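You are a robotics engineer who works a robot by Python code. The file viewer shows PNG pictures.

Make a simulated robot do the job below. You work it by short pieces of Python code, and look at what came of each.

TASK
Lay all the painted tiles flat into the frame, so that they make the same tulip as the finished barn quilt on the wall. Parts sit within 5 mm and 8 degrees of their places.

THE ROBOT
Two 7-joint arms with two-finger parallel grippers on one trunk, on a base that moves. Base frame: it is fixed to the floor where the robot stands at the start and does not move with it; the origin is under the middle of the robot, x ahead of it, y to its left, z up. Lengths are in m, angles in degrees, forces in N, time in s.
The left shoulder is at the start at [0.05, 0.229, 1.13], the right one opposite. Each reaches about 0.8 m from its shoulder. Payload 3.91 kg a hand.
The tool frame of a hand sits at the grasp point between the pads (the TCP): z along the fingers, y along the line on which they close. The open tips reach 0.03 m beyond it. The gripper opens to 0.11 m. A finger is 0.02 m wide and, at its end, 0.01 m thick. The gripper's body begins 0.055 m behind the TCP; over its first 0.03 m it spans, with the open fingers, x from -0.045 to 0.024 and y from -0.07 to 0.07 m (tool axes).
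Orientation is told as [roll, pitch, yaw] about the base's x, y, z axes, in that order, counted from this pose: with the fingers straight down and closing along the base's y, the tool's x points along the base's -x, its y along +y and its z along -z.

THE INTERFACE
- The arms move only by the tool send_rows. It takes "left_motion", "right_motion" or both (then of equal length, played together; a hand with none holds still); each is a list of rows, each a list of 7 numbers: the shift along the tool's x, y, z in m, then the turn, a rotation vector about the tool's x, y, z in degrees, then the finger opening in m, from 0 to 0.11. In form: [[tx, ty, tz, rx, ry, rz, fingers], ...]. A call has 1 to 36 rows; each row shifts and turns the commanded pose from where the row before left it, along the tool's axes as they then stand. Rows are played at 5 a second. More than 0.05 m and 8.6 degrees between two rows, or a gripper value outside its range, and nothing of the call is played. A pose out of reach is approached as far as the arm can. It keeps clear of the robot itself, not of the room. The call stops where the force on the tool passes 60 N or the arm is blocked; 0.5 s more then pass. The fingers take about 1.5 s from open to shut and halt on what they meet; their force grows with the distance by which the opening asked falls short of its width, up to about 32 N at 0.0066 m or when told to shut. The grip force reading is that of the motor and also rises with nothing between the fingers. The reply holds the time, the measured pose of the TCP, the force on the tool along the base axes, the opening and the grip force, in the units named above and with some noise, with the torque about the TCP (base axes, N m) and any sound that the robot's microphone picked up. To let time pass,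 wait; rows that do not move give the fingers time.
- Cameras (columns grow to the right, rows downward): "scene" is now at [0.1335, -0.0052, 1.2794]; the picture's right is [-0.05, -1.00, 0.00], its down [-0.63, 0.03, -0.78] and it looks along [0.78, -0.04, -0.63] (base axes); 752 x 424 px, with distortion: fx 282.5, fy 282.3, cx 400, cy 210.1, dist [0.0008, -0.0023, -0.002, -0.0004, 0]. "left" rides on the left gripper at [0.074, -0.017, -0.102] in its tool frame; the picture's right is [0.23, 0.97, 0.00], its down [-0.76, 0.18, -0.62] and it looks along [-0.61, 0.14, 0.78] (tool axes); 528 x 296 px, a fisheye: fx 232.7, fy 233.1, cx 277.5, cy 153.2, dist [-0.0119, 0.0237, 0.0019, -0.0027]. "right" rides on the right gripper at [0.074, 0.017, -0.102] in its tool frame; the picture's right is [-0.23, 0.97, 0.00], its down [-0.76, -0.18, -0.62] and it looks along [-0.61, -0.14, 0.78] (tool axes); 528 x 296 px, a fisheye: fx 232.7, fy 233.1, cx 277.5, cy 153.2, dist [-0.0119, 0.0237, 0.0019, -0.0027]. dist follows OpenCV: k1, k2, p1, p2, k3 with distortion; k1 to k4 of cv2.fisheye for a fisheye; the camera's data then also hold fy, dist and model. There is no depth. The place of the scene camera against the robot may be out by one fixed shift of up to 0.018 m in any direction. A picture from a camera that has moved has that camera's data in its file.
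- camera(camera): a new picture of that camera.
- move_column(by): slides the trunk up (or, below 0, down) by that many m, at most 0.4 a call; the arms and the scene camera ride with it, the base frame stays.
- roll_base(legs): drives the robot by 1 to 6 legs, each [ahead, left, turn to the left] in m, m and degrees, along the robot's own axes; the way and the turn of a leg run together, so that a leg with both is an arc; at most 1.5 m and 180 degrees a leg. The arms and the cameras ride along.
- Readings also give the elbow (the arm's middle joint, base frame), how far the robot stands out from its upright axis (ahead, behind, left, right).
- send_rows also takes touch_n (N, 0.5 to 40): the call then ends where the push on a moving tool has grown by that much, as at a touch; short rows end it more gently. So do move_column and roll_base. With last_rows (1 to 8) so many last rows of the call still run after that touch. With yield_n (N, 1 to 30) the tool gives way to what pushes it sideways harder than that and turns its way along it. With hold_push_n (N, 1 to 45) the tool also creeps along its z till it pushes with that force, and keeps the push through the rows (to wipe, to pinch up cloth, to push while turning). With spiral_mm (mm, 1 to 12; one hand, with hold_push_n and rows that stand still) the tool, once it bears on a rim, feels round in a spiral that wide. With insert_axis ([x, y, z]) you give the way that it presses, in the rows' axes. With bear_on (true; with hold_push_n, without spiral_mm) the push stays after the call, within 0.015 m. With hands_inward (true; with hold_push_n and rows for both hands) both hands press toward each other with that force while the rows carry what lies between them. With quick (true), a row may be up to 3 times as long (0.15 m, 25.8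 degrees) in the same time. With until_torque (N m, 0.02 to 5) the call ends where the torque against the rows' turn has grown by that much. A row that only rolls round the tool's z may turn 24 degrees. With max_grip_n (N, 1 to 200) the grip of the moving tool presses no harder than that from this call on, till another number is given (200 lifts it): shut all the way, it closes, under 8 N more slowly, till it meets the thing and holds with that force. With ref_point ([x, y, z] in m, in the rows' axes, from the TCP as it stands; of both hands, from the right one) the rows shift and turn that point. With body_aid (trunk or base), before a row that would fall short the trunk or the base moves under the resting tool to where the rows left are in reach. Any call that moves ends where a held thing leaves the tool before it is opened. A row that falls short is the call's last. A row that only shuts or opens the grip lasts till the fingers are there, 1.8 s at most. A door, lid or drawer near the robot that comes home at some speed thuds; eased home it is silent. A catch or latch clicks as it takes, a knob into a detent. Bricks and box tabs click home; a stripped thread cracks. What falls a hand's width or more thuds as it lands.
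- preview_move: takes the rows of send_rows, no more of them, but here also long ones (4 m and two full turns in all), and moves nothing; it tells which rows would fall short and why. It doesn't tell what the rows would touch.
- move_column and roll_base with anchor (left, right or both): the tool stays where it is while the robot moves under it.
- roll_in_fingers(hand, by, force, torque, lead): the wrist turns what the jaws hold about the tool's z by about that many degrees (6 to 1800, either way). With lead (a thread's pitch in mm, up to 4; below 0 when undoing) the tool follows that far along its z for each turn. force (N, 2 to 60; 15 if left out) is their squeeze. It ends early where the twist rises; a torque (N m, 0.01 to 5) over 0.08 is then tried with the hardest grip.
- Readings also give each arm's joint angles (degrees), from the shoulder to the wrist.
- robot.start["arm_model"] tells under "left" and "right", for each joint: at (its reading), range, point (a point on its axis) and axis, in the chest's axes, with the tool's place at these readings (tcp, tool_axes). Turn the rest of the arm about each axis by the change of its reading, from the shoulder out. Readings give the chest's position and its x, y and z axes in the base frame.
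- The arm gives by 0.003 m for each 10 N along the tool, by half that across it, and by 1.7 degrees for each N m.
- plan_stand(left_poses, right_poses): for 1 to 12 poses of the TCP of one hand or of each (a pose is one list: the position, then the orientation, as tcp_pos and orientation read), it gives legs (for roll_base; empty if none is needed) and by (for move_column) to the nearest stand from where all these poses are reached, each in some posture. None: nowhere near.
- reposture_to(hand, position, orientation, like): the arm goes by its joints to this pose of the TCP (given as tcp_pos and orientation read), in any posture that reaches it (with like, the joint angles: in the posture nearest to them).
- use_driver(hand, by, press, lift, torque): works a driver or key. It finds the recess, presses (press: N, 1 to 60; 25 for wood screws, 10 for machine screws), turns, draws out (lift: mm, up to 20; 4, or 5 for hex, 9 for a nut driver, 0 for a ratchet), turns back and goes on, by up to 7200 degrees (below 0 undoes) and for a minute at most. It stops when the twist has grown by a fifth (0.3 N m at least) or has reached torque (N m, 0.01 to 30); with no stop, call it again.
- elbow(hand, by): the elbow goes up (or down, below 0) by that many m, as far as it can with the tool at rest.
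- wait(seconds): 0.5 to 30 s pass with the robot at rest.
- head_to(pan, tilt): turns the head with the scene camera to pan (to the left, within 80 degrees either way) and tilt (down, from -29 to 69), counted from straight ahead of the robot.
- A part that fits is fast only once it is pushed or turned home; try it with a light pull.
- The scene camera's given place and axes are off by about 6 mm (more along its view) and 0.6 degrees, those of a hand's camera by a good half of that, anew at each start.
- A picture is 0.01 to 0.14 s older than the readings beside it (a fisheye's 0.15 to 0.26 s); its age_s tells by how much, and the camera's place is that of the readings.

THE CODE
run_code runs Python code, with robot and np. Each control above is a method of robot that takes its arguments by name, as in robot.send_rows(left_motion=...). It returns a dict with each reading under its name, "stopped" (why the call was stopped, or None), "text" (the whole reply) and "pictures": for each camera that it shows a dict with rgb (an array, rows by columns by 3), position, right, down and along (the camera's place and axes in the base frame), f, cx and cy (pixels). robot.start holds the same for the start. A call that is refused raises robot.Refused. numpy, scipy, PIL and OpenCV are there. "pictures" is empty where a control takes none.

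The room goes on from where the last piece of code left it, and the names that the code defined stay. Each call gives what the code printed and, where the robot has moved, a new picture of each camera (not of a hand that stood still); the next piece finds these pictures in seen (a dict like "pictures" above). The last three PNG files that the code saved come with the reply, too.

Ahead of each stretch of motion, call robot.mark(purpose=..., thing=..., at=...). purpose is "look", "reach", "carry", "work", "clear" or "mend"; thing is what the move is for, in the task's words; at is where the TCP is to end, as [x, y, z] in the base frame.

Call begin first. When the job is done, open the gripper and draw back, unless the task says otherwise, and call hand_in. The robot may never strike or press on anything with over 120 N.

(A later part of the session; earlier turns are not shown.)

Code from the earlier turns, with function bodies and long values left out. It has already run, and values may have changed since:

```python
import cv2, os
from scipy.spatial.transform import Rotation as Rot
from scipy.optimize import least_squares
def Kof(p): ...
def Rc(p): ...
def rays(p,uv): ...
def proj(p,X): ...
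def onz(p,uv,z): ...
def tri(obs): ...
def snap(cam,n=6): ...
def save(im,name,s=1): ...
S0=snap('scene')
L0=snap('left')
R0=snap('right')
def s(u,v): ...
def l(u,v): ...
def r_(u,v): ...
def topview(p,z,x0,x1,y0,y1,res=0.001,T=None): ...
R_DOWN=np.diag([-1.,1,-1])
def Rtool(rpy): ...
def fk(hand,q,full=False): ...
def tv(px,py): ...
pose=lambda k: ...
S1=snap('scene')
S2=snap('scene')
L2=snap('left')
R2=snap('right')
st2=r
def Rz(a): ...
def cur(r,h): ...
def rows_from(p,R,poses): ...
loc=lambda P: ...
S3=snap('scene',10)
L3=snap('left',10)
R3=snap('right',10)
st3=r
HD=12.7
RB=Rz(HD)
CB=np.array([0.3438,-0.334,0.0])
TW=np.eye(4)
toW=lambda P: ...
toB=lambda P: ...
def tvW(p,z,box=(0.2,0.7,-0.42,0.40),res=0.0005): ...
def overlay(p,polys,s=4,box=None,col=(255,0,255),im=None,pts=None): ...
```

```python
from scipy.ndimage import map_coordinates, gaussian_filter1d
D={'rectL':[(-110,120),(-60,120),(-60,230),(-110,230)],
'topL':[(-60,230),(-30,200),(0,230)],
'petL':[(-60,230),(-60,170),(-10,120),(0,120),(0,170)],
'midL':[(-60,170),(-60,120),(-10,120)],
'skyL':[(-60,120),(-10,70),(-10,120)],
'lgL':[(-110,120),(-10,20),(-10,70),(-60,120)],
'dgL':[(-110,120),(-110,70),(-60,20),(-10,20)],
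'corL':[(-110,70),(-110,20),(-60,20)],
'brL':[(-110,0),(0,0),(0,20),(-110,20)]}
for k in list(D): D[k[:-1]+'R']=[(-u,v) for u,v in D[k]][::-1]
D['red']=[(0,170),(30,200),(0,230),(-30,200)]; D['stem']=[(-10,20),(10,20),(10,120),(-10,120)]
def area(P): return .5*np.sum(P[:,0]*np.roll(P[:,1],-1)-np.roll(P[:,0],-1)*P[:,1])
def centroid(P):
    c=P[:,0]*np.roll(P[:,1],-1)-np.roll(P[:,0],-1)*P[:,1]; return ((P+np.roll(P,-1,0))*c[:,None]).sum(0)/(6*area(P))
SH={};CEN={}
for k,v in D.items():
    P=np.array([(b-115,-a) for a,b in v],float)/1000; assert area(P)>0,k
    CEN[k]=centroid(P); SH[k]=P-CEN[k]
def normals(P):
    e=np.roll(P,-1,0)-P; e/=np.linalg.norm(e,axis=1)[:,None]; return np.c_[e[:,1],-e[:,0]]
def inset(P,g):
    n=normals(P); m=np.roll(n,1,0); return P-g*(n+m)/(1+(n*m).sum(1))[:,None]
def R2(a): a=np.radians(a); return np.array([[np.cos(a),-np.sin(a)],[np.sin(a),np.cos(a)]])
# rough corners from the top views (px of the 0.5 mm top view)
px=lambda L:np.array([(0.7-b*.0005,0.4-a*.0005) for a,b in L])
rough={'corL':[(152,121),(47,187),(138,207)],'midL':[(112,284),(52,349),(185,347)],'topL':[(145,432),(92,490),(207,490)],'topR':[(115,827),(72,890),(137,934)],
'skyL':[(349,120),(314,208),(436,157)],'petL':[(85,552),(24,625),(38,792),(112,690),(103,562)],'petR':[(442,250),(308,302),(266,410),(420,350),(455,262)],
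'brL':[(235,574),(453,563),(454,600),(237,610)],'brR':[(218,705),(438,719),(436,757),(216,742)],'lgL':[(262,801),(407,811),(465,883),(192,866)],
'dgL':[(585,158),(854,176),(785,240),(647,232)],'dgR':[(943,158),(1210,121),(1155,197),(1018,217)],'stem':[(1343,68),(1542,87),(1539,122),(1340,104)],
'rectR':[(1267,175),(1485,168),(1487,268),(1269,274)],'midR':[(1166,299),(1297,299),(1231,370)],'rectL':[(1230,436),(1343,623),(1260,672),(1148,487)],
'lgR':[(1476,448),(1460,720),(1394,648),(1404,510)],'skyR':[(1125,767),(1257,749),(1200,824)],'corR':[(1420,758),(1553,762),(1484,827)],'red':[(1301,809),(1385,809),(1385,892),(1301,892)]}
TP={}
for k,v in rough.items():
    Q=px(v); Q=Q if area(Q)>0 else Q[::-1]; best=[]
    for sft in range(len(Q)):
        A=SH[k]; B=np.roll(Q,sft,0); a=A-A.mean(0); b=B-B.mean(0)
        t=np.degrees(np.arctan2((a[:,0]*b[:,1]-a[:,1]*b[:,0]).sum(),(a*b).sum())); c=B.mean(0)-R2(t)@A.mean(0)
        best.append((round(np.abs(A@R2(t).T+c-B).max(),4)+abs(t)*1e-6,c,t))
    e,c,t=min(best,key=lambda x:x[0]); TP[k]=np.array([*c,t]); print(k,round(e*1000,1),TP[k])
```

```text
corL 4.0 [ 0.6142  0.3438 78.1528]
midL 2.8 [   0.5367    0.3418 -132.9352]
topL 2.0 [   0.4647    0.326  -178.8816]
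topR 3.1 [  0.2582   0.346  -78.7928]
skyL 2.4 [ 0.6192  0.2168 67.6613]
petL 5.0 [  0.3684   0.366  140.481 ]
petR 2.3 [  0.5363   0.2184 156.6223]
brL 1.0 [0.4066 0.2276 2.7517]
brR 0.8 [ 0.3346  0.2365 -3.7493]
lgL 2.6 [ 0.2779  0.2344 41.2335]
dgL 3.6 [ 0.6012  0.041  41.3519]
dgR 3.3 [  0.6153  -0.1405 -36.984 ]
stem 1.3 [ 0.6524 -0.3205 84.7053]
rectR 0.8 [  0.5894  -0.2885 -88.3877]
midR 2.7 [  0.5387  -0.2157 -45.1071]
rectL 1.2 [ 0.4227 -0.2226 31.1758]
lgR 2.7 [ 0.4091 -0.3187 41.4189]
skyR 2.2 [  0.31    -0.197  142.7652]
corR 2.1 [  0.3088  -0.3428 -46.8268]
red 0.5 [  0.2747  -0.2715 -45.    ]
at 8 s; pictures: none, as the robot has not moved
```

```python
from scipy.special import ndtr
SIG={'left':0.65,'right':1.25,'scene':0.55}
def mkview(p,st,name):
    v={k:p[k] for k in ['f','fy','cx','cy','dist','model','rgb','cam']}
    v['p0']=toW(p['position']); v['R0']=RB.T@Rc(p); v['name']=name; v['d']=np.zeros(6); v['st']=st
    if p['cam']!='scene':
        t,R=cur(st,p['cam']); v['t0']=toW(t); v['Rt0']=RB.T@R; v['w']=st[p['cam']+'_width']
    return v
MNT={c:np.zeros(6) for c in ['left','right','scene']}   # shift (cam axes), rotvec (cam axes)
def campose(v,m=None,d=None):
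    m=MNT[v['cam']] if m is None else m; d=v['d'] if d is None else d
    R=Rot.from_rotvec(d[3:]).as_matrix()@v['R0']
    return v['p0']+d[:3]+R@m[:3], R@Rot.from_rotvec(m[3:]).as_matrix()
def pc(v,c):
    k=v['dist']
    if v['model']=='fisheye':
        r=np.hypot(c[:,0],c[:,1])+1e-12; th=np.arctan2(r,c[:,2]); t2=th*th
        td=th*(1+t2*(k[0]+t2*(k[1]+t2*(k[2]+t2*k[3])))); x=c[:,0]/r*td; y=c[:,1]/r*td
    else:
        a=c[:,0]/c[:,2]; b=c[:,1]/c[:,2]; r2=a*a+b*b; g=1+k[0]*r2+k[1]*r2**2
        x=a*g+2*k[2]*a*b+k[3]*(r2+2*a*a); y=b*g+k[2]*(r2+2*b*b)+2*k[3]*a*b
    return np.c_[v['f']*x+v['cx'],v['fy']*y+v['cy']]
def pj(v,X,cp=None):
    p,R=campose(v) if cp is None else cp
    return pc(v,(np.array(X,float).reshape(-1,3)-p)@R)
G=dict(zt=0.833,g=0.0005,sc=1.0,hp=0.008,hf=0.004,fi=0.002,fx=0.385,fy=0.007,fa=0.0,fl=0.231,fw=0.221,rw=0.014,zr=0.831,hr=0.005,zq=0.836)
def tpoly(k,pose,z,G=G):
    P=inset(SH[k]*G['sc'],G['g'])@R2(pose[2]).T+pose[:2]; return np.c_[P,np.full(len(P),z)]
def fpoly(which,G=G):
    e=G['rw'] if which=='fo' else 0; a=G['fl']/2+e; b=G['fw']/2+e
    P=np.array([[-a,-b],[a,-b],[a,b],[-a,b]]); P=P if which=='fo' else P[::-1]
    P=P@R2(G['fa']).T+[G['fx'],G['fy']]; return np.c_[P,np.full(4,G['zr'])]
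def box_pts(lo,hi,n=5):
    g=np.stack(np.meshgrid(*[np.linspace(a,b,n) for a,b in zip(lo,hi)]),-1); return g.reshape(-1,3)
TC={'left':(np.array([0.0748,-0.0172,-0.1015]),Rot.from_rotvec([-32.57,-25.80,73.81],degrees=True).as_matrix()),
    'right':(np.array([0.0748,0.0172,-0.1015]),Rot.from_rotvec([-27.37,-34.53,98.72],degrees=True).as_matrix())}
def toolcam(h,m=None):
    m=MNT[h] if m is None else m; t,R=TC[h]; return t+R@m[:3],R@Rot.from_rotvec(m[3:]).as_matrix()
def occl(v,extra=[]):
    M=np.zeros(v['rgb'].shape[:2],np.uint8)
    def add(uv): cv2.fillConvexPoly(M,cv2.convexHull(np.round(uv).astype(np.int32)),1)
    if v['cam']!='scene':
        h=v['cam']; cp=toolcam(h); w=v['w']/2
        for sg in (1,-1):
            add(pj(v,box_pts([-.0115,sg*(w+.000),0],[.0115,sg*(w+.013),.0305]),cp))
            add(pj(v,box_pts([-.013,sg*(w+.000),-.05],[.013,sg*(w+.020),.004]),cp))
        b=[(80,215),(100,160),(112,166),(200,186),(300,202),(420,208),(445,205),(470,295),(40,295)] if h=='left' else [(100,240),(118,200),(250,192),(340,178),(440,160),(462,200),(500,295),(70,295)]
        cv2.fillPoly(M,[np.array(b,np.int32)],1)
        Y,X=np.mgrid[:296,:528]; M[np.hypot(X-277.5,Y-153.2)>252]=1
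    for P in extra: add(pj(v,P))
    M=cv2.dilate(M,np.ones((3,3),np.uint8)); M[:2]=1;M[-2:]=1;M[:,:2]=1;M[:,-2:]=1
    return M
def measure(v,P,hs,hf=0.0,rng=2.0,seg=9,M=None,cp=None,skip=(),endm=2.5,sideprior=0.62):
    """edges of polygon P (material on the left); returns rows: edge,s,u,v,nx,ny,sigma,d,w,rms,top rgb,out rgb"""
    sg=SIG[v['cam']]; out=[]; cp=campose(v) if cp is None else cp; N=normals(P[:,:2]); im=v['rgb']
    ds=np.arange(-rng,rng+.01,0.1)
    for i in range(len(P)):
        if i in skip: continue
        A,B=P[i],P[(i+1)%len(P)]; uv=pj(v,np.linspace(A,B,9),cp); Lp=np.linalg.norm(np.diff(uv,axis=0),axis=1).sum()
        e=endm+1.5*sg
        if Lp<2*e+3 or Lp>1500: continue
        ns=max(1,int(round((Lp-2*e)/seg))); bd=np.linspace(e/Lp,1-e/Lp,ns+1); n3=np.r_[N[i],0]
        for a,b in zip(bd[:-1],bd[1:]):
            ss=np.linspace(a,b,9); X=A+ss[:,None]*(B-A); U=pj(v,X,cp); tg=U[-1]-U[0]; tg/=np.linalg.norm(tg); n=np.array([tg[1],-tg[0]])
            q=pj(v,[X[4]+n3*.001,X[4]-[0,0,hs],X[4]-[0,0,hs+hf]-n3*G['fi']],cp)-U[4]
            if q[0]@n<0: n=-n
            w=max(0,q[1]@n); w2=max(0,q[2]@n-w) if hf else 0
            hi=(w+w2+2*sg+1.2) if w<4*sg+1 else min(w-sg,3*sg+1.5)
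            lo=-(2*sg+1.5)
            ts=np.arange(lo-rng*.7,hi+(rng*.7 if w<4*sg+1 else 0)+.01,0.5); Q=U[:,None,:]+ts[None,:,None]*n
            if Q[...,0].min()<1 or Q[...,1].min()<1 or Q[...,0].max()>im.shape[1]-2 or Q[...,1].max()>im.shape[0]-2: continue
            if M is not None and M[np.round(Q[...,1]).astype(int),np.round(Q[...,0]).astype(int)].any(): continue
            pr=cv2.remap(im,Q[...,0].astype(np.float32),Q[...,1].astype(np.float32),cv2.INTER_CUBIC).mean(0)
            T=ts[None,:]-ds[:,None]; c0=ndtr(T/sg); c1=ndtr((T-w)/sg); c2=ndtr((T-w-w2)/sg)
            Am=np.stack([1-c0,c0-c1,c1-c2,c2],-1)
            Pr=np.array([[-sideprior*.5,.5,0,0],[0,0,.2,-.16],[-.01,0,0,.01]])
            Am=np.concatenate([Am,np.broadcast_to(Pr,(len(ds),3,4))],1); y=np.r_[pr,np.zeros((3,3))]
            C=np.linalg.solve(Am.transpose(0,2,1)@Am+1e-9*np.eye(4),Am.transpose(0,2,1)@y)
            E=((Am@C-y)**2).sum((1,2)); j=E.argmin()
            if j==0 or j==len(ds)-1: continue
            cu=(E[j-1]+E[j+1]-2*E[j]); d=ds[j]+0.05*(E[j-1]-E[j+1])/cu; rms=np.sqrt(E[j]/y.size)
            sd=np.sqrt((rms**2+4)*2*6/(cu/0.01)+0.12**2+(0.15**2 if 0.2<w<4*sg+1 else 0))
            out.append([i,ss[4],*(U[4]+d*n),*n,sd,d,w,rms,*C[j,0],*C[j,3]])
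    return np.array(out).reshape(-1,16)
def colfilter(m,tol=0.22):
    if len(m)<2: return m
    c=m[:,10:13]; md=np.median(c,0); return m[(np.linalg.norm(c-md,axis=1)<tol*np.linalg.norm(md)+8)&(m[:,6]<0.8)]
VS=[mkview(S3,st3,'S3'),mkview(L3,st3,'L3'),mkview(R3,st3,'R3')]
def ov(v,polys,s=4,box=None,pts=None,gam=1.0,cp=None,col=(255,0,255)):
    im=255*(np.clip(v['rgb'],0,255)/255)**gam
    if box is None: box=(0,0,im.shape[1],im.shape[0])
    x0,y0,x1,y1=box
    o=cv2.resize(im[y0:y1,x0:x1].astype(np.uint8),None,fx=s,fy=s,interpolation=cv2.INTER_CUBIC)
    for P in polys:
        P=np.array(P); Q=np.concatenate([np.linspace(P[i],P[(i+1)%len(P)],12) for i in range(len(P))])
        uv=(pj(v,Q,cp)-[x0,y0]+.5)*s-.5
        if np.abs(uv).max()<2e4: cv2.polylines(o,[np.round(uv*16).astype(np.int32)],True,col,1,cv2.LINE_AA,4)
    if pts is not None and len(pts):
        for uv in (np.array(pts)-[x0,y0]+.5)*s-.5: cv2.circle(o,tuple(np.round(uv*16).astype(int).tolist()),28,(0,255,255),-1,cv2.LINE_AA,4)
    return o
# first guess of the scene mount from the rough corners
v=VS[0]; Xs=[];us=[]
for (a,b),(c_,d_) in [((191,124),(152,121)),((150,287),(112,284)),((147,807),(115,827)),((291,784),(262,801)),((607,164),(585,158)),((1212,135),(1210,121)),((1234,438),(1230,436)),((1549,757),(1553,762)),((1385,801),(1385,809)),((1478,183),(1485,168)),((1019,397),(1008,397)),((587,845),(565,862))]:
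    us.append(pj(v,[*px([(a,b)])[0],0.833])[0]); Xs.append([*px([(c_,d_)])[0],0.833])
s_=least_squares(lambda m:np.r_[(pj(v,Xs,campose(v,m))-us).ravel(),m[:3]/.02,m[3:]/.02],np.zeros(6)); MNT['scene']=s_.x; print(s_.x,s_.fun.std())
for v in VS:
    v['M']=occl(v); ms=[colfilter(measure(v,tpoly(k,TP[k],G['zt']),G['hp'],G['hf'],M=v['M'])) for k in TP]+[colfilter(measure(v,fpoly(k),G['hr'],M=v['M'],seg=20)) for k in ['fi','fo']]
    m=np.concatenate(ms); print(v['name'],len(m),m[:,7].mean(),m[:,7].std(),np.median(m[:,6]),np.median(m[:,9]))
    save(ov(v,[tpoly(k,TP[k],G['zt']) for k in TP]+[fpoly('fi'),fpoly('fo')],3 if v['cam']=='scene' else 4,(130,200,660,424) if v['cam']=='scene' else (60,0,520,200),m[:,2:4]),v['name']+'.png')
```

```text
[-0.0072  0.0013 -0.018   0.0082 -0.0044 -0.0054] 0.4594431465089182
S3 266 0.14834944263341962 0.6619731301682198 0.2310276597777622 4.771527520023518
L3 134 0.16648121420635523 0.5585156593334802 0.226791128683463 4.439243132684535
R3 103 0.1642906090660345 0.438755979241859 0.2507569755184125 3.660680333901169
at 8 s; pictures: S3.png, L3.png, R3.png
```

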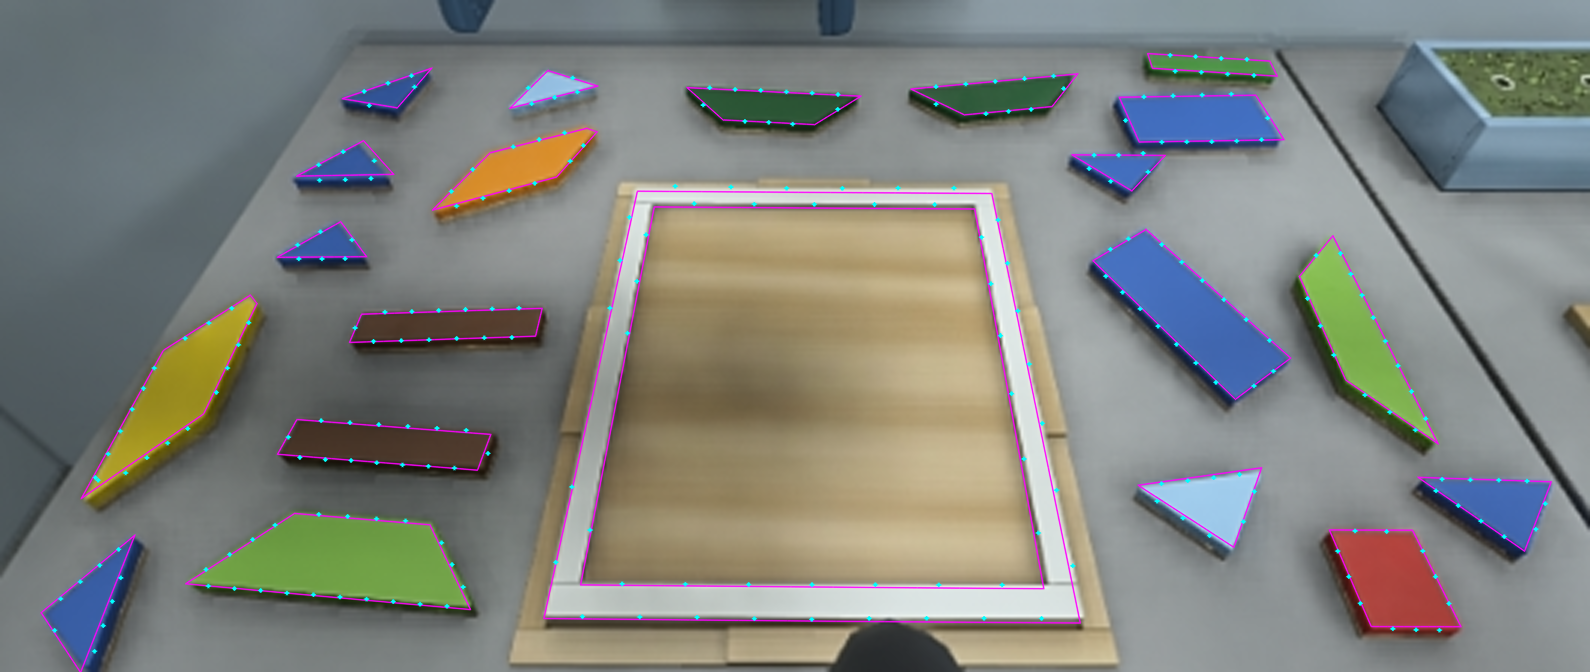

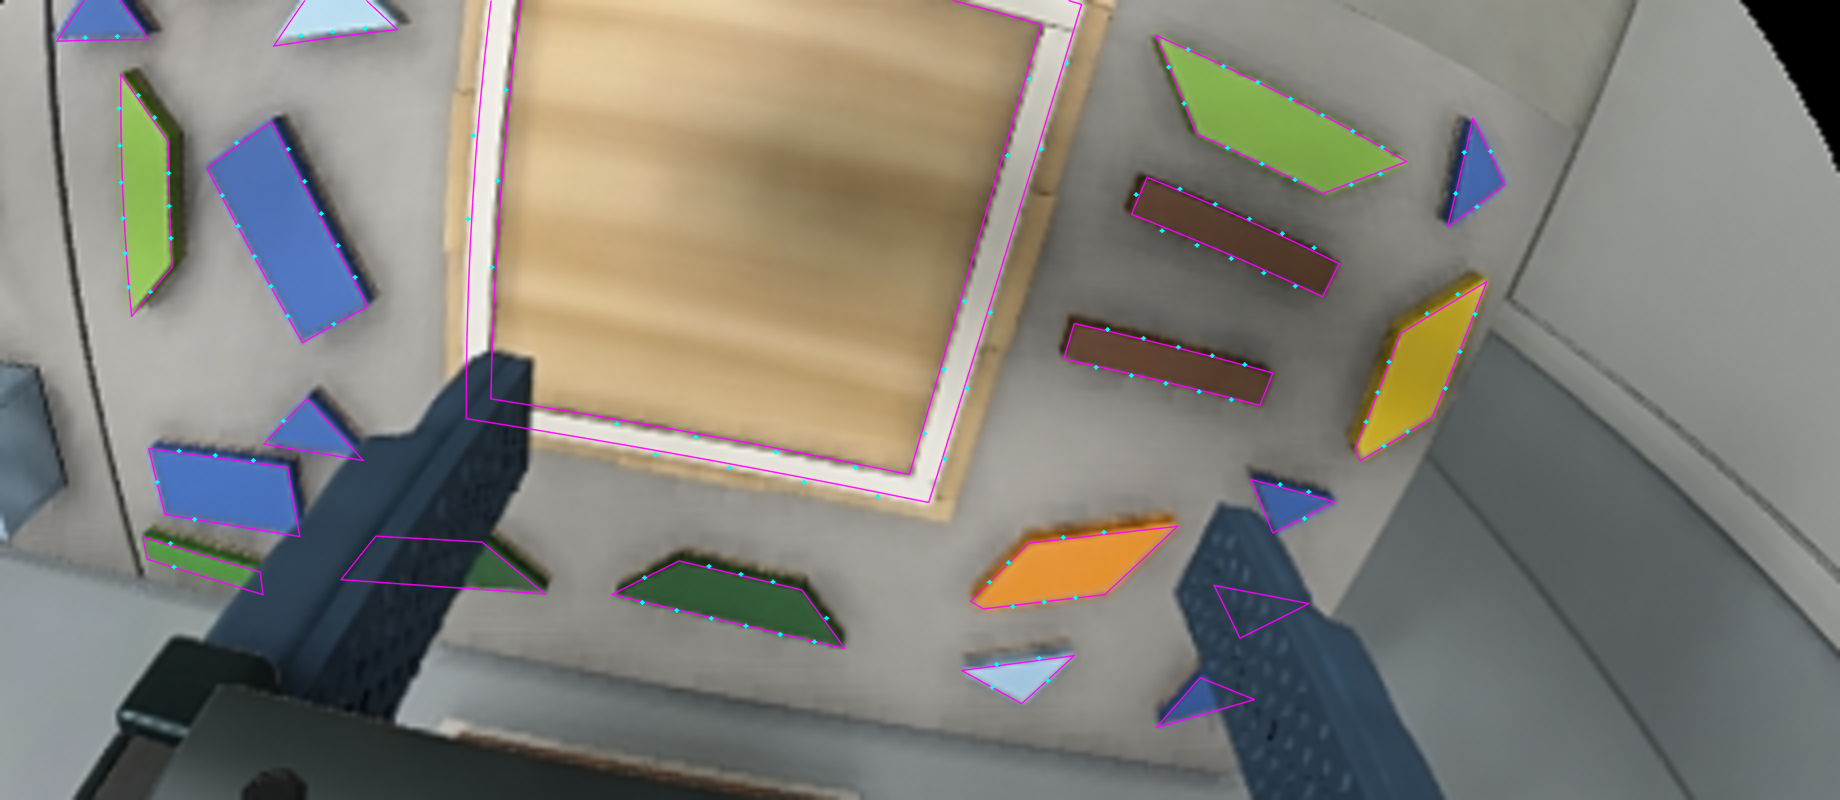

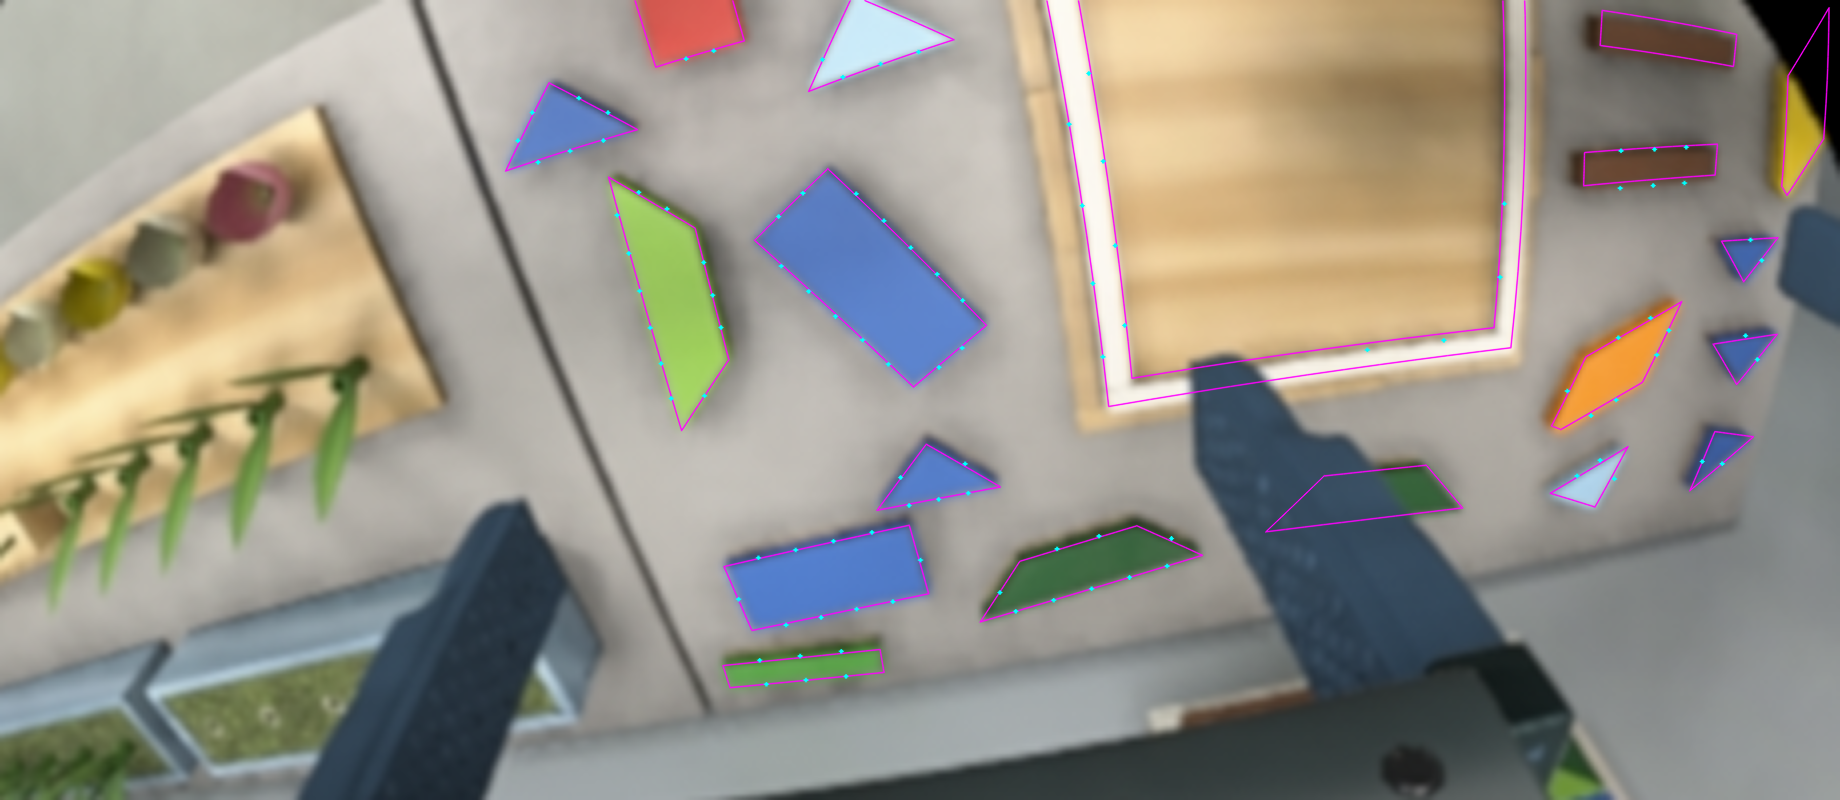

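```python
def nomcam(sg):
    al=np.array([-0.607,0.1412*sg,0.782]); rt=np.array([0.2266*sg,0.974,0]); al/=np.linalg.norm(al); rt-=al*(al@rt); rt/=np.linalg.norm(rt)
    return np.array([0.0744,-0.0172*sg,-0.1018]),np.array([rt,np.cross(al,rt),al]).T
TC={'left':nomcam(1),'right':nomcam(-1)}
_mk=mkview
def mkview(p,st,name):
    v=_mk(p,st,name)
    if v['cam']!='scene':
        t,R=TC[v['cam']]; v['praw']=v['p0'].copy(); v['Rraw']=v['R0'].copy()
        R2_=v['Rt0']@R; v['R0']=v['R0']@Rot.from_rotvec(.5*Rot.from_matrix(v['R0'].T@R2_).as_rotvec()).as_matrix()
        v['p0']=.5*(v['p0']+v['t0']+v['Rt0']@t)
    v['M']=occl(v); v['obs']={}
    return v
VS=[mkview(S3,st3,'S3'),mkview(L3,st3,'L3'),mkview(R3,st3,'R3')]
INST={k:dict(k=k,kind='loose',x=TP[k].copy()) for k in TP}
def ipoly(name,G=G,x=None):
    if name in('fi','fo'): return fpoly(name,G)
    I=INST[name]; x=I['x'] if x is None else x
    if I['kind']=='loose': return tpoly(I['k'],x,G['zt'],G)
    if I['kind']=='placed': return tpoly(I['k'],x,G['zq'],G)
    P=tpoly(I['k'],np.array([0,0,x[2]]),0,G)   # held: hand frame (x ahead, y left, z up at yaw 0), with z, roll, pitch
    return P@Rot.from_rotvec(np.radians([x[4],x[5],0])).as_matrix().T+[x[0],x[1],x[3]]
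def handcam(h,m=None):
    t,R=toolcam(h,m); return R_DOWN@t,R_DOWN@R
def vcp(v,name,m=None,d=None):
    return handcam(v['cam'],m) if (name in INST and INST[name]['kind']=='held') else campose(v,m,d)
def observe(v,names,rng=2.0):
    for nme in names:
        if nme in('fi','fo'): m=measure(v,fpoly(nme),G['hr'],M=v['M'],seg=20,rng=rng)
        else: m=measure(v,ipoly(nme),G['hp'],G['hf'],M=v['M'],rng=rng,cp=vcp(v,nme),seg=9 if v['cam']=='scene' else 11)
        m=colfilter(m)
        if len(m): v['obs'][nme]=m
        else: v['obs'].pop(nme,None)
GP=dict(zt=(.833,.01),g=(.0005,.002),sc=(1,.03),fx=(.385,.01),fy=(.007,.01),fa=(0,2),fl=(.231,.01),fw=(.221,.01),rw=(.014,.003),zr=(.831,.01),zq=(.836,.01),bs=(0,.3),bl=(0,.3),br=(0,.3))
G.update(bs=0,bl=0,br=0)
MP={'left':np.r_[[.003]*3,[.006]*3],'right':np.r_[[.003]*3,[.006]*3],'scene':np.r_[[.015]*3,[.011]*3]}
DP=np.r_[[.0005]*3,[.0009]*3]
def blockres(v,nme,G,m,d,x):
    o=v['obs'][nme]; P=ipoly(nme,G,x); i=o[:,0].astype(int); A=P[i]; B=P[(i+1)%len(P)]
    U=pj(v,A+o[:,1:2]*(B-A),vcp(v,nme,m,d))
    return (((U-o[:,2:4])*o[:,4:6]).sum(1)+(0 if nme in('fi','fo') else G['b'+v['cam'][0]]))/o[:,6]
EXTRA=[]
def BA(views,gfree,mfree,ifree=None,iters=4,verbose=True,dfree=True):
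    idx={};n=0
    def add(k,l):
        nonlocal n; idx[k]=np.arange(n,n+l); n+=l
    for k in gfree: add(('g',k),1)
    for c in mfree: add(('m',c),6)
    for v in views:
        if dfree: add(('d',v['name']),6)
        for nme in v['obs']:
            if nme in INST and ('i',nme) not in idx and (ifree is None or nme in ifree): add(('i',nme),len(INST[nme]['x']))
    for it in range(iters):
        H=np.zeros((n,n)); b=np.zeros(n); stats={}
        for v in views:
            for nme in v['obs']:
                m=MNT[v['cam']]; d=v['d']; x=INST[nme]['x'] if nme in INST else None
                r=blockres(v,nme,G,m,d,x); J=[];ii=[]
                for k in gfree:
                    if (k[0]=='f' or k in('rw','zr'))!=(nme in('fi','fo')): continue
                    G2=dict(G); G2[k]+=1e-6; J.append((blockres(v,nme,G2,m,d,x)-r)/1e-6); ii.append(idx[('g',k)][0])
                for key,arr,slot in [(('m',v['cam']),m,0),(('d',v['name']),d,1),(('i',nme),x,2)]:
                    if key in idx:
                        for j in range(len(arr)):
                            a=[m,d,x]; a[slot]=arr.copy(); a[slot][j]+=1e-6; J.append((blockres(v,nme,G,*a)-r)/1e-6); ii.append(idx[key][j])
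                stats.setdefault(v['name'],[]).extend(r*v['obs'][nme][:,6])
                if not J: continue
                J=np.array(J).T; w=0.5/(1+(r/2)**2); H[np.ix_(ii,ii)]+=J.T@(J*w[:,None]); b[ii]+=J.T@(w*r)
        def ref(key): return np.array([G[key[1]]]) if key[0]=='g' else MNT[key[1]] if key[0]=='m' else INST[key[1]]['x'] if key[0]=='i' else next(v for v in views if v['name']==key[1])['d']
        def bump(key,dx):
            if key[0]=='g': G[key[1]]+=float(dx[0])
            else: ref(key)[:]+=dx
        for key,ii in idx.items():
            x=ref(key)
            if key[0]=='g': mu,sd=GP[key[1]]
            elif key[0]=='m': mu,sd=0,MP[key[1]]
            elif key[0]=='d': mu,sd=0,next(v for v in views if v['name']==key[1]).get('dp',DP)
            else: mu,sd=INST[key[1]].get('prior',(x,np.array([.005,.005,5,.005,3,3])[:len(x)]))
            H[ii,ii]+=1/np.square(sd); b[ii]+=(x-mu)/np.square(sd)
        for keys,fn in EXTRA:
            ks=[k for k in keys if k in idx]
            if not ks: continue
            r=np.atleast_1d(fn()); J=[];ii=[]
            for key in ks:
                for j in range(len(idx[key])):
                    e=np.zeros(len(idx[key])); e[j]=1e-6; bump(key,e); J.append((np.atleast_1d(fn())-r)/1e-6); bump(key,-e); ii.append(idx[key][j])
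            J=np.array(J).T; w=1/(1+(r/3)**2); H[np.ix_(ii,ii)]+=J.T@(J*w[:,None]); b[ii]+=J.T@(w*r)
        C=np.linalg.inv(H); dx=-C@b
        for key,ii in idx.items(): bump(key,dx[ii])
    sd={k:np.sqrt(np.diag(C)[ii]) for k,ii in idx.items()}
    if verbose:
        print({k:(len(r),round(1.48*float(np.median(np.abs(r))),2)) for k,r in list(stats.items())[-8:]})
        print({k:(round(G[k],4),round(float(sd[('g',k)][0]),4)) for k in gfree})
        for c in mfree: print(c,MNT[c][:3]*1000,np.degrees(MNT[c][3:]),'sd',np.round(sd[('m',c)][:3]*1000,1))
    return sd
GF=['zt','g','sc','fx','fy','fa','fl','fw','rw','zr','bs','bl','br']
for rep in range(2):
    for v in VS: observe(v,list(TP)+['fi','fo'])
    sd=BA(VS,GF,['left','right','scene'])
for k in TP:
    r=np.concatenate([blockres(v,k,G,MNT[v['cam']],v['d'],INST[k]['x'])*v['obs'][k][:,6] for v in VS if k in v['obs']]); print(k,INST[k]['x'],round(r.mean(),2),round(r.std(),2))
```

```text
{'S3': (266, 0.09), 'L3': (110, 0.11), 'R3': (85, 0.13)}
{'zt': (0.8322, 0.0025), 'g': (0.0004, 0.0001), 'sc': (1.0018, 0.0049), 'fx': (0.3866, 0.0011), 'fy': (0.0061, 0.001), 'fa': (0.1266, 0.1597), 'fl': (0.2325, 0.0009), 'fw': (0.2227, 0.0009), 'rw': (0.0138, 0.0001), 'zr': (0.8329, 0.0026), 'bs': (0.1075, 0.0673), 'bl': (0.179, 0.0639), 'br': (0.213, 0.0686)}
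left [ 0.0132 -0.4838  2.4969] [-0.099  -0.1231 -0.0727] sd [1.4 1.8 1.9]
right [ 0.1752  0.2392 -2.0207] [-0.0411 -0.0762 -0.1516] sd [1.6 1.9 1.9]
scene [ -9.8018   0.3623 -17.2606] [ 0.3741  0.0889 -0.3677] sd [1.6 2.  1.9]
{'S3': (269, 0.09), 'L3': (113, 0.08), 'R3': (92, 0.13)}
{'zt': (0.8323, 0.0025), 'g': (0.0004, 0.0001), 'sc': (1.0026, 0.0047), 'fx': (0.3865, 0.0011), 'fy': (0.0058, 0.001), 'fa': (0.1058, 0.1594), 'fl': (0.2324, 0.0009), 'fw': (0.2226, 0.0009), 'rw': (0.0137, 0.0001), 'zr': (0.8333, 0.0026), 'bs': (0.1175, 0.0676), 'bl': (0.1926, 0.0637), 'br': (0.2212, 0.0678)}
left [-0.2504 -0.4477  2.6879] [-0.0842 -0.1377 -0.0587] sd [1.4 1.8 1.9]
right [-0.0059  0.4869 -1.9453] [-0.0053 -0.0753 -0.1672] sd [1.5 1.9 1.9]
scene [ -9.6329   0.2502 -17.042 ] [ 0.359   0.107  -0.3637] sd [1.6 2.  1.9]
corL [ 0.6124  0.3424 77.8869] 0.11 0.12
midL [   0.5335    0.3416 -132.2676] -0.0 0.06
topL [   0.4647    0.3252 -178.4876] -0.02 0.06
topR [  0.2598   0.3436 -77.17  ] 0.04 0.06
skyL [ 0.6193  0.2155 68.5541] -0.14 0.23
petL [  0.3682   0.3633 141.076 ] 0.07 0.09
petR [  0.5365   0.2172 158.0092] -0.01 0.09
brL [0.4082 0.2259 2.5505] -0.08 0.12
brR [ 0.3362  0.234  -3.171 ] -0.24 0.18
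lgL [ 0.2798  0.2334 41.3932] 0.11 0.15
dgL [ 0.6022  0.041  41.519 ] -0.01 0.05
dgR [  0.6151  -0.1396 -36.7871] 0.05 0.06
stem [ 0.6529 -0.3205 85.4993] 0.0 0.06
rectR [  0.5903  -0.2888 -87.7004] -0.02 0.11
midR [  0.5387  -0.2158 -44.0943] -0.1 0.16
rectL [ 0.423  -0.2235 31.2659] -0.02 0.07
lgR [ 0.4084 -0.3203 41.8094] 0.04 0.08
skyR [  0.3087  -0.1969 141.5949] 0.1 0.1
corR [  0.3083  -0.3459 -46.0225] -0.03 0.09
red [  0.2739  -0.2727 -45.8553] -0.02 0.08
at 8 s; pictures: none, as the robot has not moved
```

```python
V0=mkview(S0,robot.start,'S0'); V2=mkview(S2,st2,'S2'); V1=mkview(S1,robot.start,'S1')
for v in (V0,V2,V1):
    v['dp']=DP*3
    for rng in (3,2):
        observe(v,list(TP)+['fi','fo'],rng); BA([v],[],[],ifree=[],verbose=rng==2)
    print(v['d'])
save(S3['rgb'][70:230,330:490],'a.png',8); save(S0['rgb'][40:160,395:505],'b.png',9); save(S2['rgb'][45:185,350:470],'c.png',8)
```

```text
{'S0': (109, 0.14)}
{}
[-0.0032  0.0008 -0.0003 -0.0001 -0.0012 -0.0007]
{'S2': (160, 0.11)}
{}
[-0.002   0.0003  0.0003  0.0005 -0.0012 -0.0004]
{'S1': (137, 0.14)}
{}
[-0.0045  0.001  -0.0028  0.0013 -0.0025 -0.0012]
at 8 s; pictures: a.png, b.png, c.png
```

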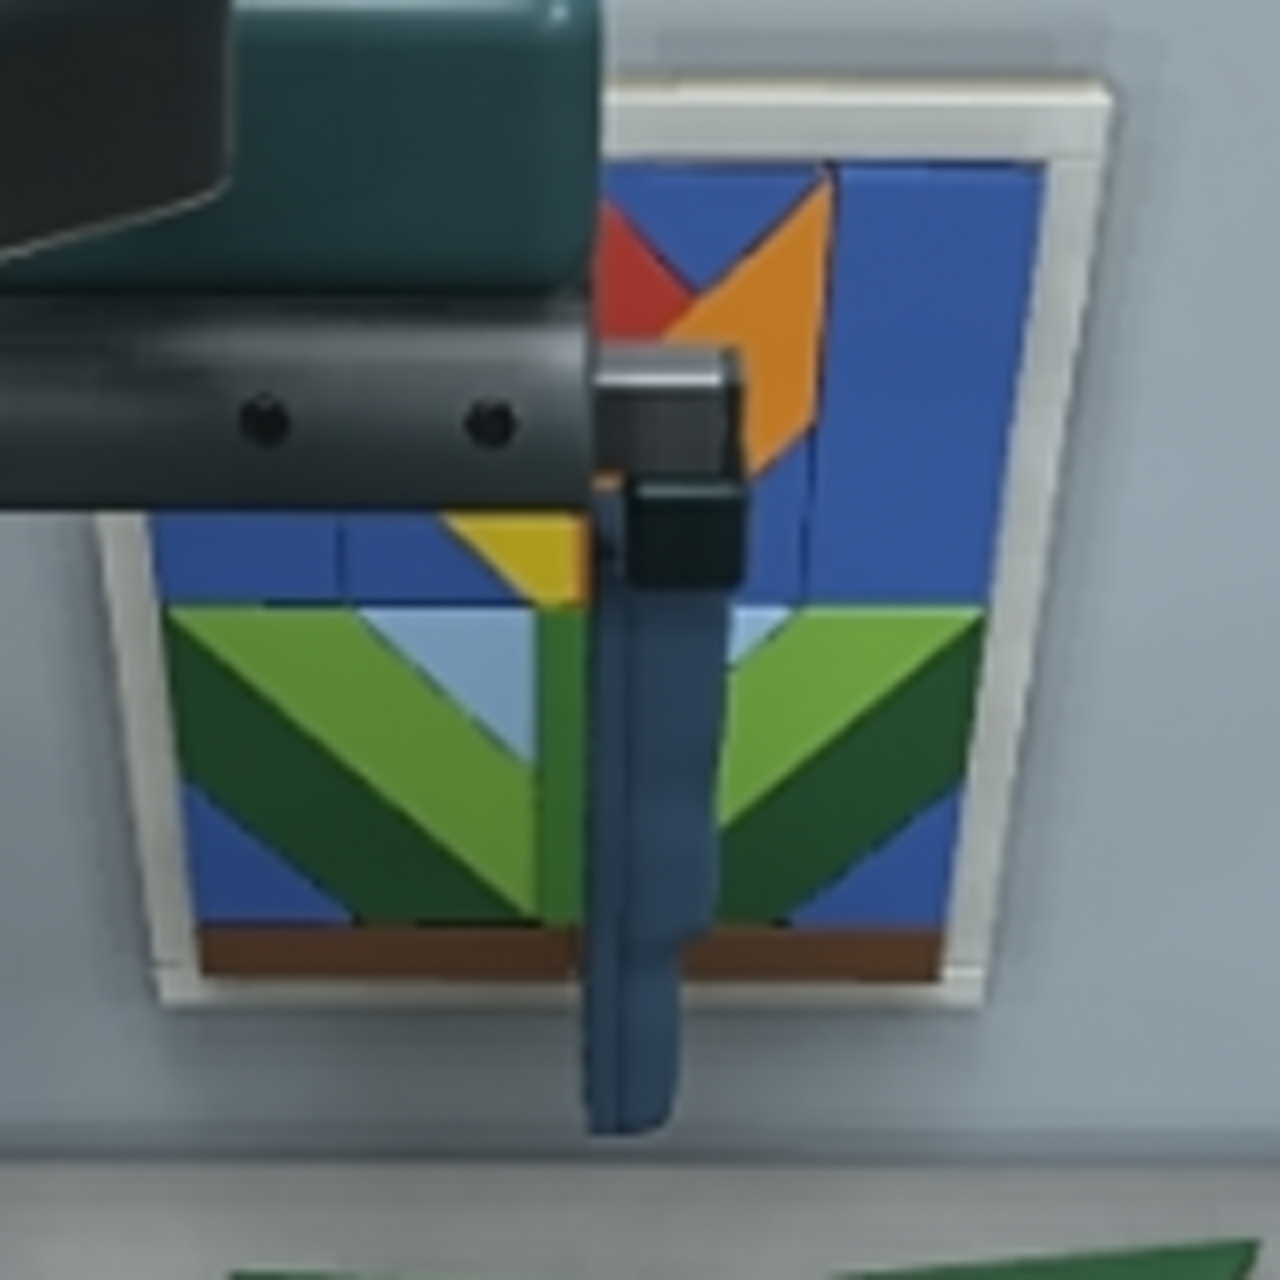

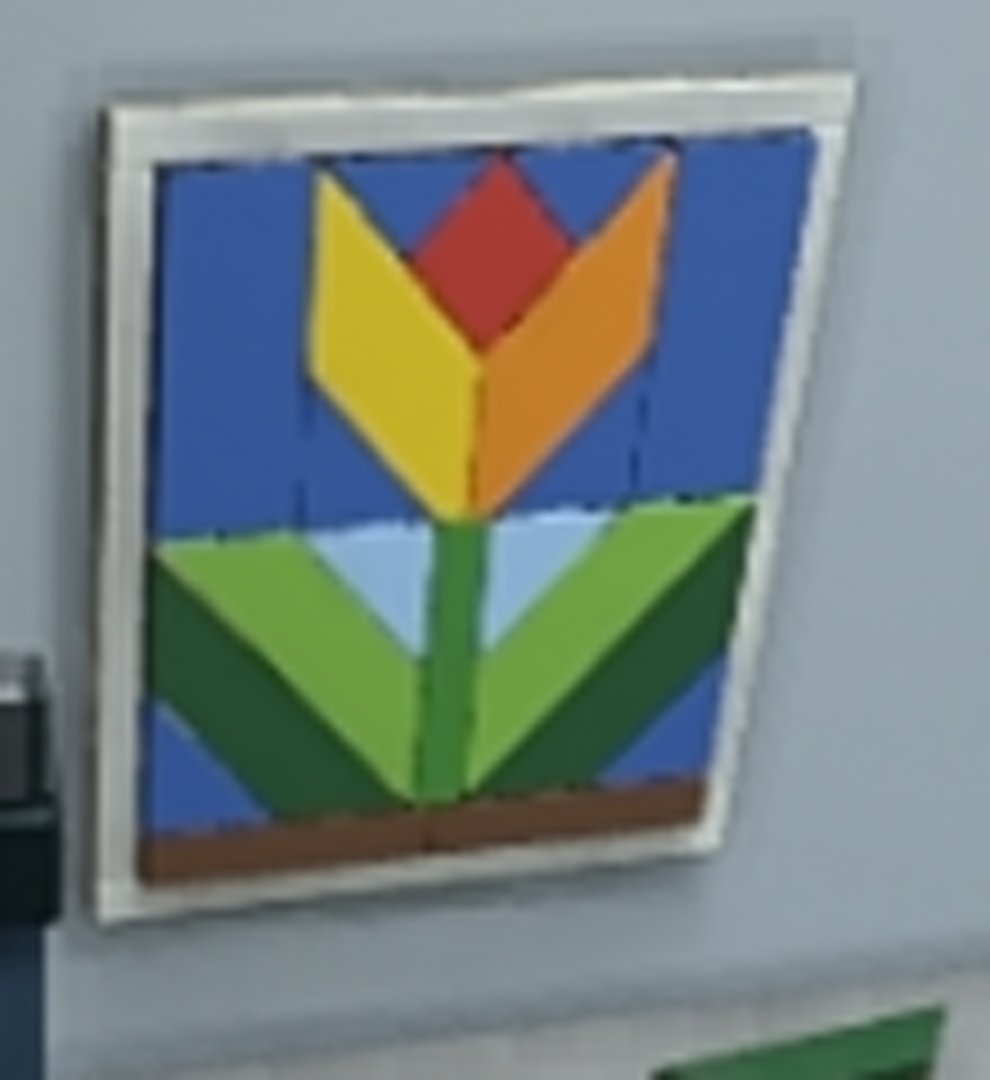

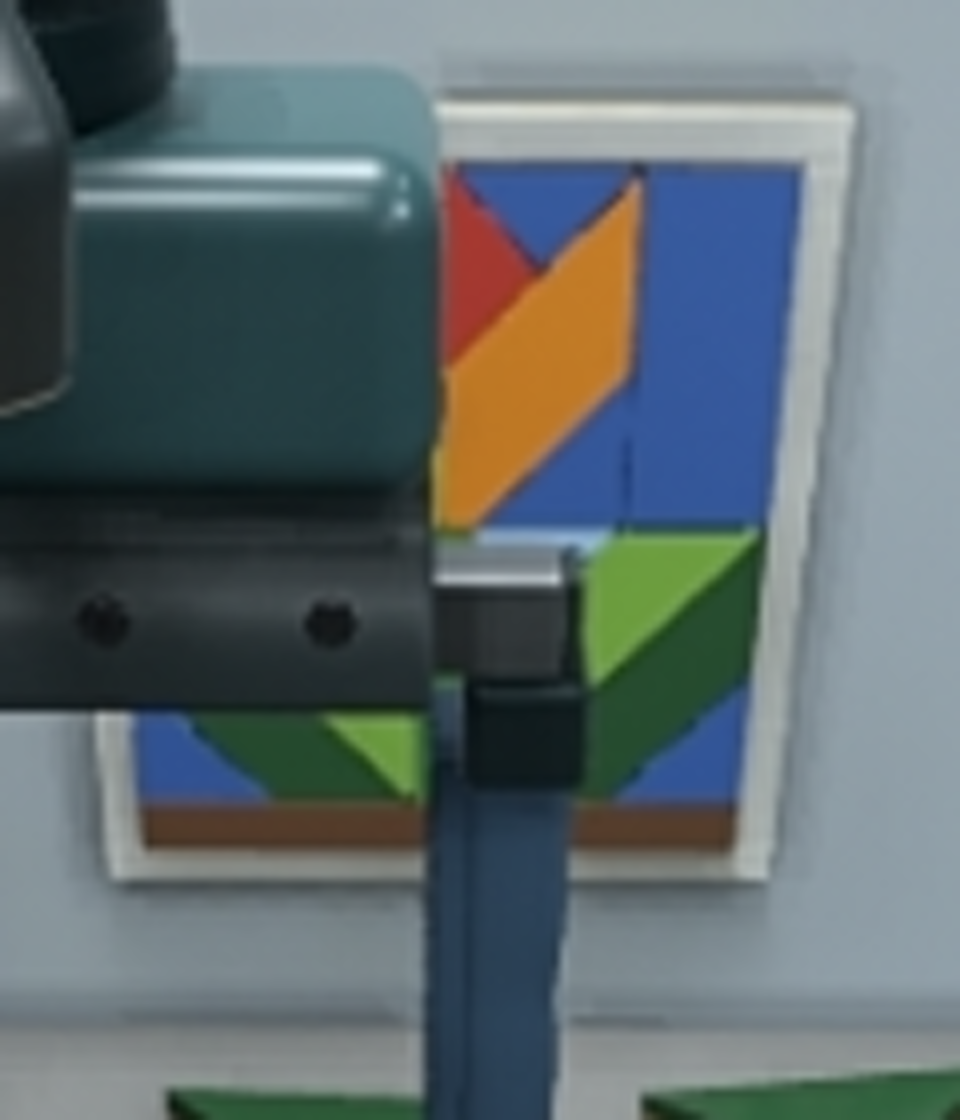

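```python
def vray(v,uv,cp=None):
    p,R=campose(v) if cp is None else cp
    uv=np.array(uv,float).reshape(-1,1,2)
    n=(cv2.fisheye.undistortPoints if v['model']=='fisheye' else cv2.undistortPoints)(uv,Kof(v),np.array(v['dist'],float)).reshape(-1,2)
    d=np.c_[n,np.ones(len(n))]@R.T; return p,d/np.linalg.norm(d,axis=1)[:,None]
def vplane(v,uv,ax,val,cp=None):
    p,d=vray(v,uv,cp); return p+d*((val-p[ax])/d[:,ax])[:,None]
def vtri(obs):
    A=np.zeros((3,3));b=np.zeros(3)
    for v,uv in obs:
        p,d=vray(v,uv); M=np.eye(3)-np.outer(d[0],d[0]); A+=M; b+=M@p
    X=np.linalg.solve(A,b); return X,[np.round(pj(v,X)[0]-uv,1) for v,uv in obs]
cr=lambda x0,y0,s:(lambda u,v:np.array([x0+(u+.5)/s-.5,y0+(v+.5)/s-.5]))
a3=cr(330,70,8);a0=cr(395,40,9);a2=cr(350,45,8); V3=VS[0]
for nm,o_ in {'BL':[(V3,a3(162,1005)),(V0,a0(100,923)),(V2,a2(110,880))],'BR':[(V3,a3(980,1005)),(V0,a0(718,848)),(V2,a2(768,880))],'TR':[(V3,a3(1113,100)),(V0,a0(856,80)),(V2,a2(855,112))],
 'tileBL':[(V3,a3(200,978)),(V0,a0(143,887)),(V2,a2(145,848))],'tileBR':[(V3,a3(942,981)),(V0,a0(703,816)),(V2,a2(734,850))]}.items(): print(nm,*vtri(o_))
print('wall foot',vplane(V0,[(196,347),(300,326)],2,0),vplane(V2,[(184,312)],2,0),vplane(V1,[(223.5,240),(350,217)],2,0))
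print('table far edge',vplane(V3,[(249,215),(400,215),(556,216.5)],2,0.820))
print('table corners',vtri([(V0,s(116,647)),(V2,(196,304)),(V1,(352,187.5))]),vtri([(V0,s(1371,365)),(V2,(619,305.5)),(V1,(686,131))]))
t=VS[1]['t0']; print('left tcp',t)
for nm,uv,x in [('rail',[(505/2,263/2),(806/2,266/2),(500/2,215/2)],-0.015),('teal',[(482/2,140/2),(810/2,130/2),(494/2,205/2)],-0.022),('cam',[(583/2,68/2),(718/2,185/2),(628/2,207/2)],-0.085)]:
    print(nm,vplane(V3,uv,0,t[0]+x)-t)
save(S3['rgb'][0:220,200:752],'a.png',3)
```

```text
BL [0.6801 0.1306 0.8885] [array([0., 0.]), array([0. , 0.1]), array([-0. , -0.1])]
BR [ 0.6839 -0.119   0.8881] [array([ 0.1, -0. ]), array([0. , 0.1]), array([-0.1, -0.1])]
TR [ 0.6818 -0.118   1.1486] [array([ 0.1, -0.3]), array([ 0. , -0.1]), array([-0.1,  0.3])]
tileBL [0.6737 0.1164 0.9039] [array([ 0.2, -0.3]), array([ 0.1, -0. ]), array([-0.2,  0.2])]
tileBR [ 0.6706 -0.103   0.9072] [array([-0.2, -0.4]), array([0.2, 0.4]), array([-0. , -0.1])]
wall foot [[0.6906 1.102  0.    ]
 [0.6732 0.6474 0.    ]] [[0.6911 1.0999 0.    ]] [[0.6898 1.1059 0.    ]
 [0.6928 0.468  0.    ]]
table far edge [[ 0.684   0.3998  0.82  ]
 [ 0.6888  0.0082  0.82  ]
 [ 0.6863 -0.3985  0.82  ]]
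table corners (array([0.2113, 0.405 , 0.8143]), [array([ 0.2, -0. ]), array([0. , 0.1]), array([-0.2, -0.1])]) (array([ 0.2144, -0.4023,  0.8126]), [array([-0.7,  0.7]), array([ 0. , -0.2]), array([ 1. , -0.6])])
left tcp [0.3463 0.062  1.1453]
rail [[-0.015   0.0628  0.0537]
 [-0.015  -0.0549  0.0535]
 [-0.015   0.0587  0.0723]]
teal [[-0.022   0.053   0.0993]
 [-0.022  -0.0556  0.1032]
 [-0.022   0.056   0.0782]]
cam [[-0.085  -0.0061  0.1275]
 [-0.085  -0.0328  0.1038]
 [-0.085  -0.0103  0.0985]]
at 8 s; pictures: a.png
```

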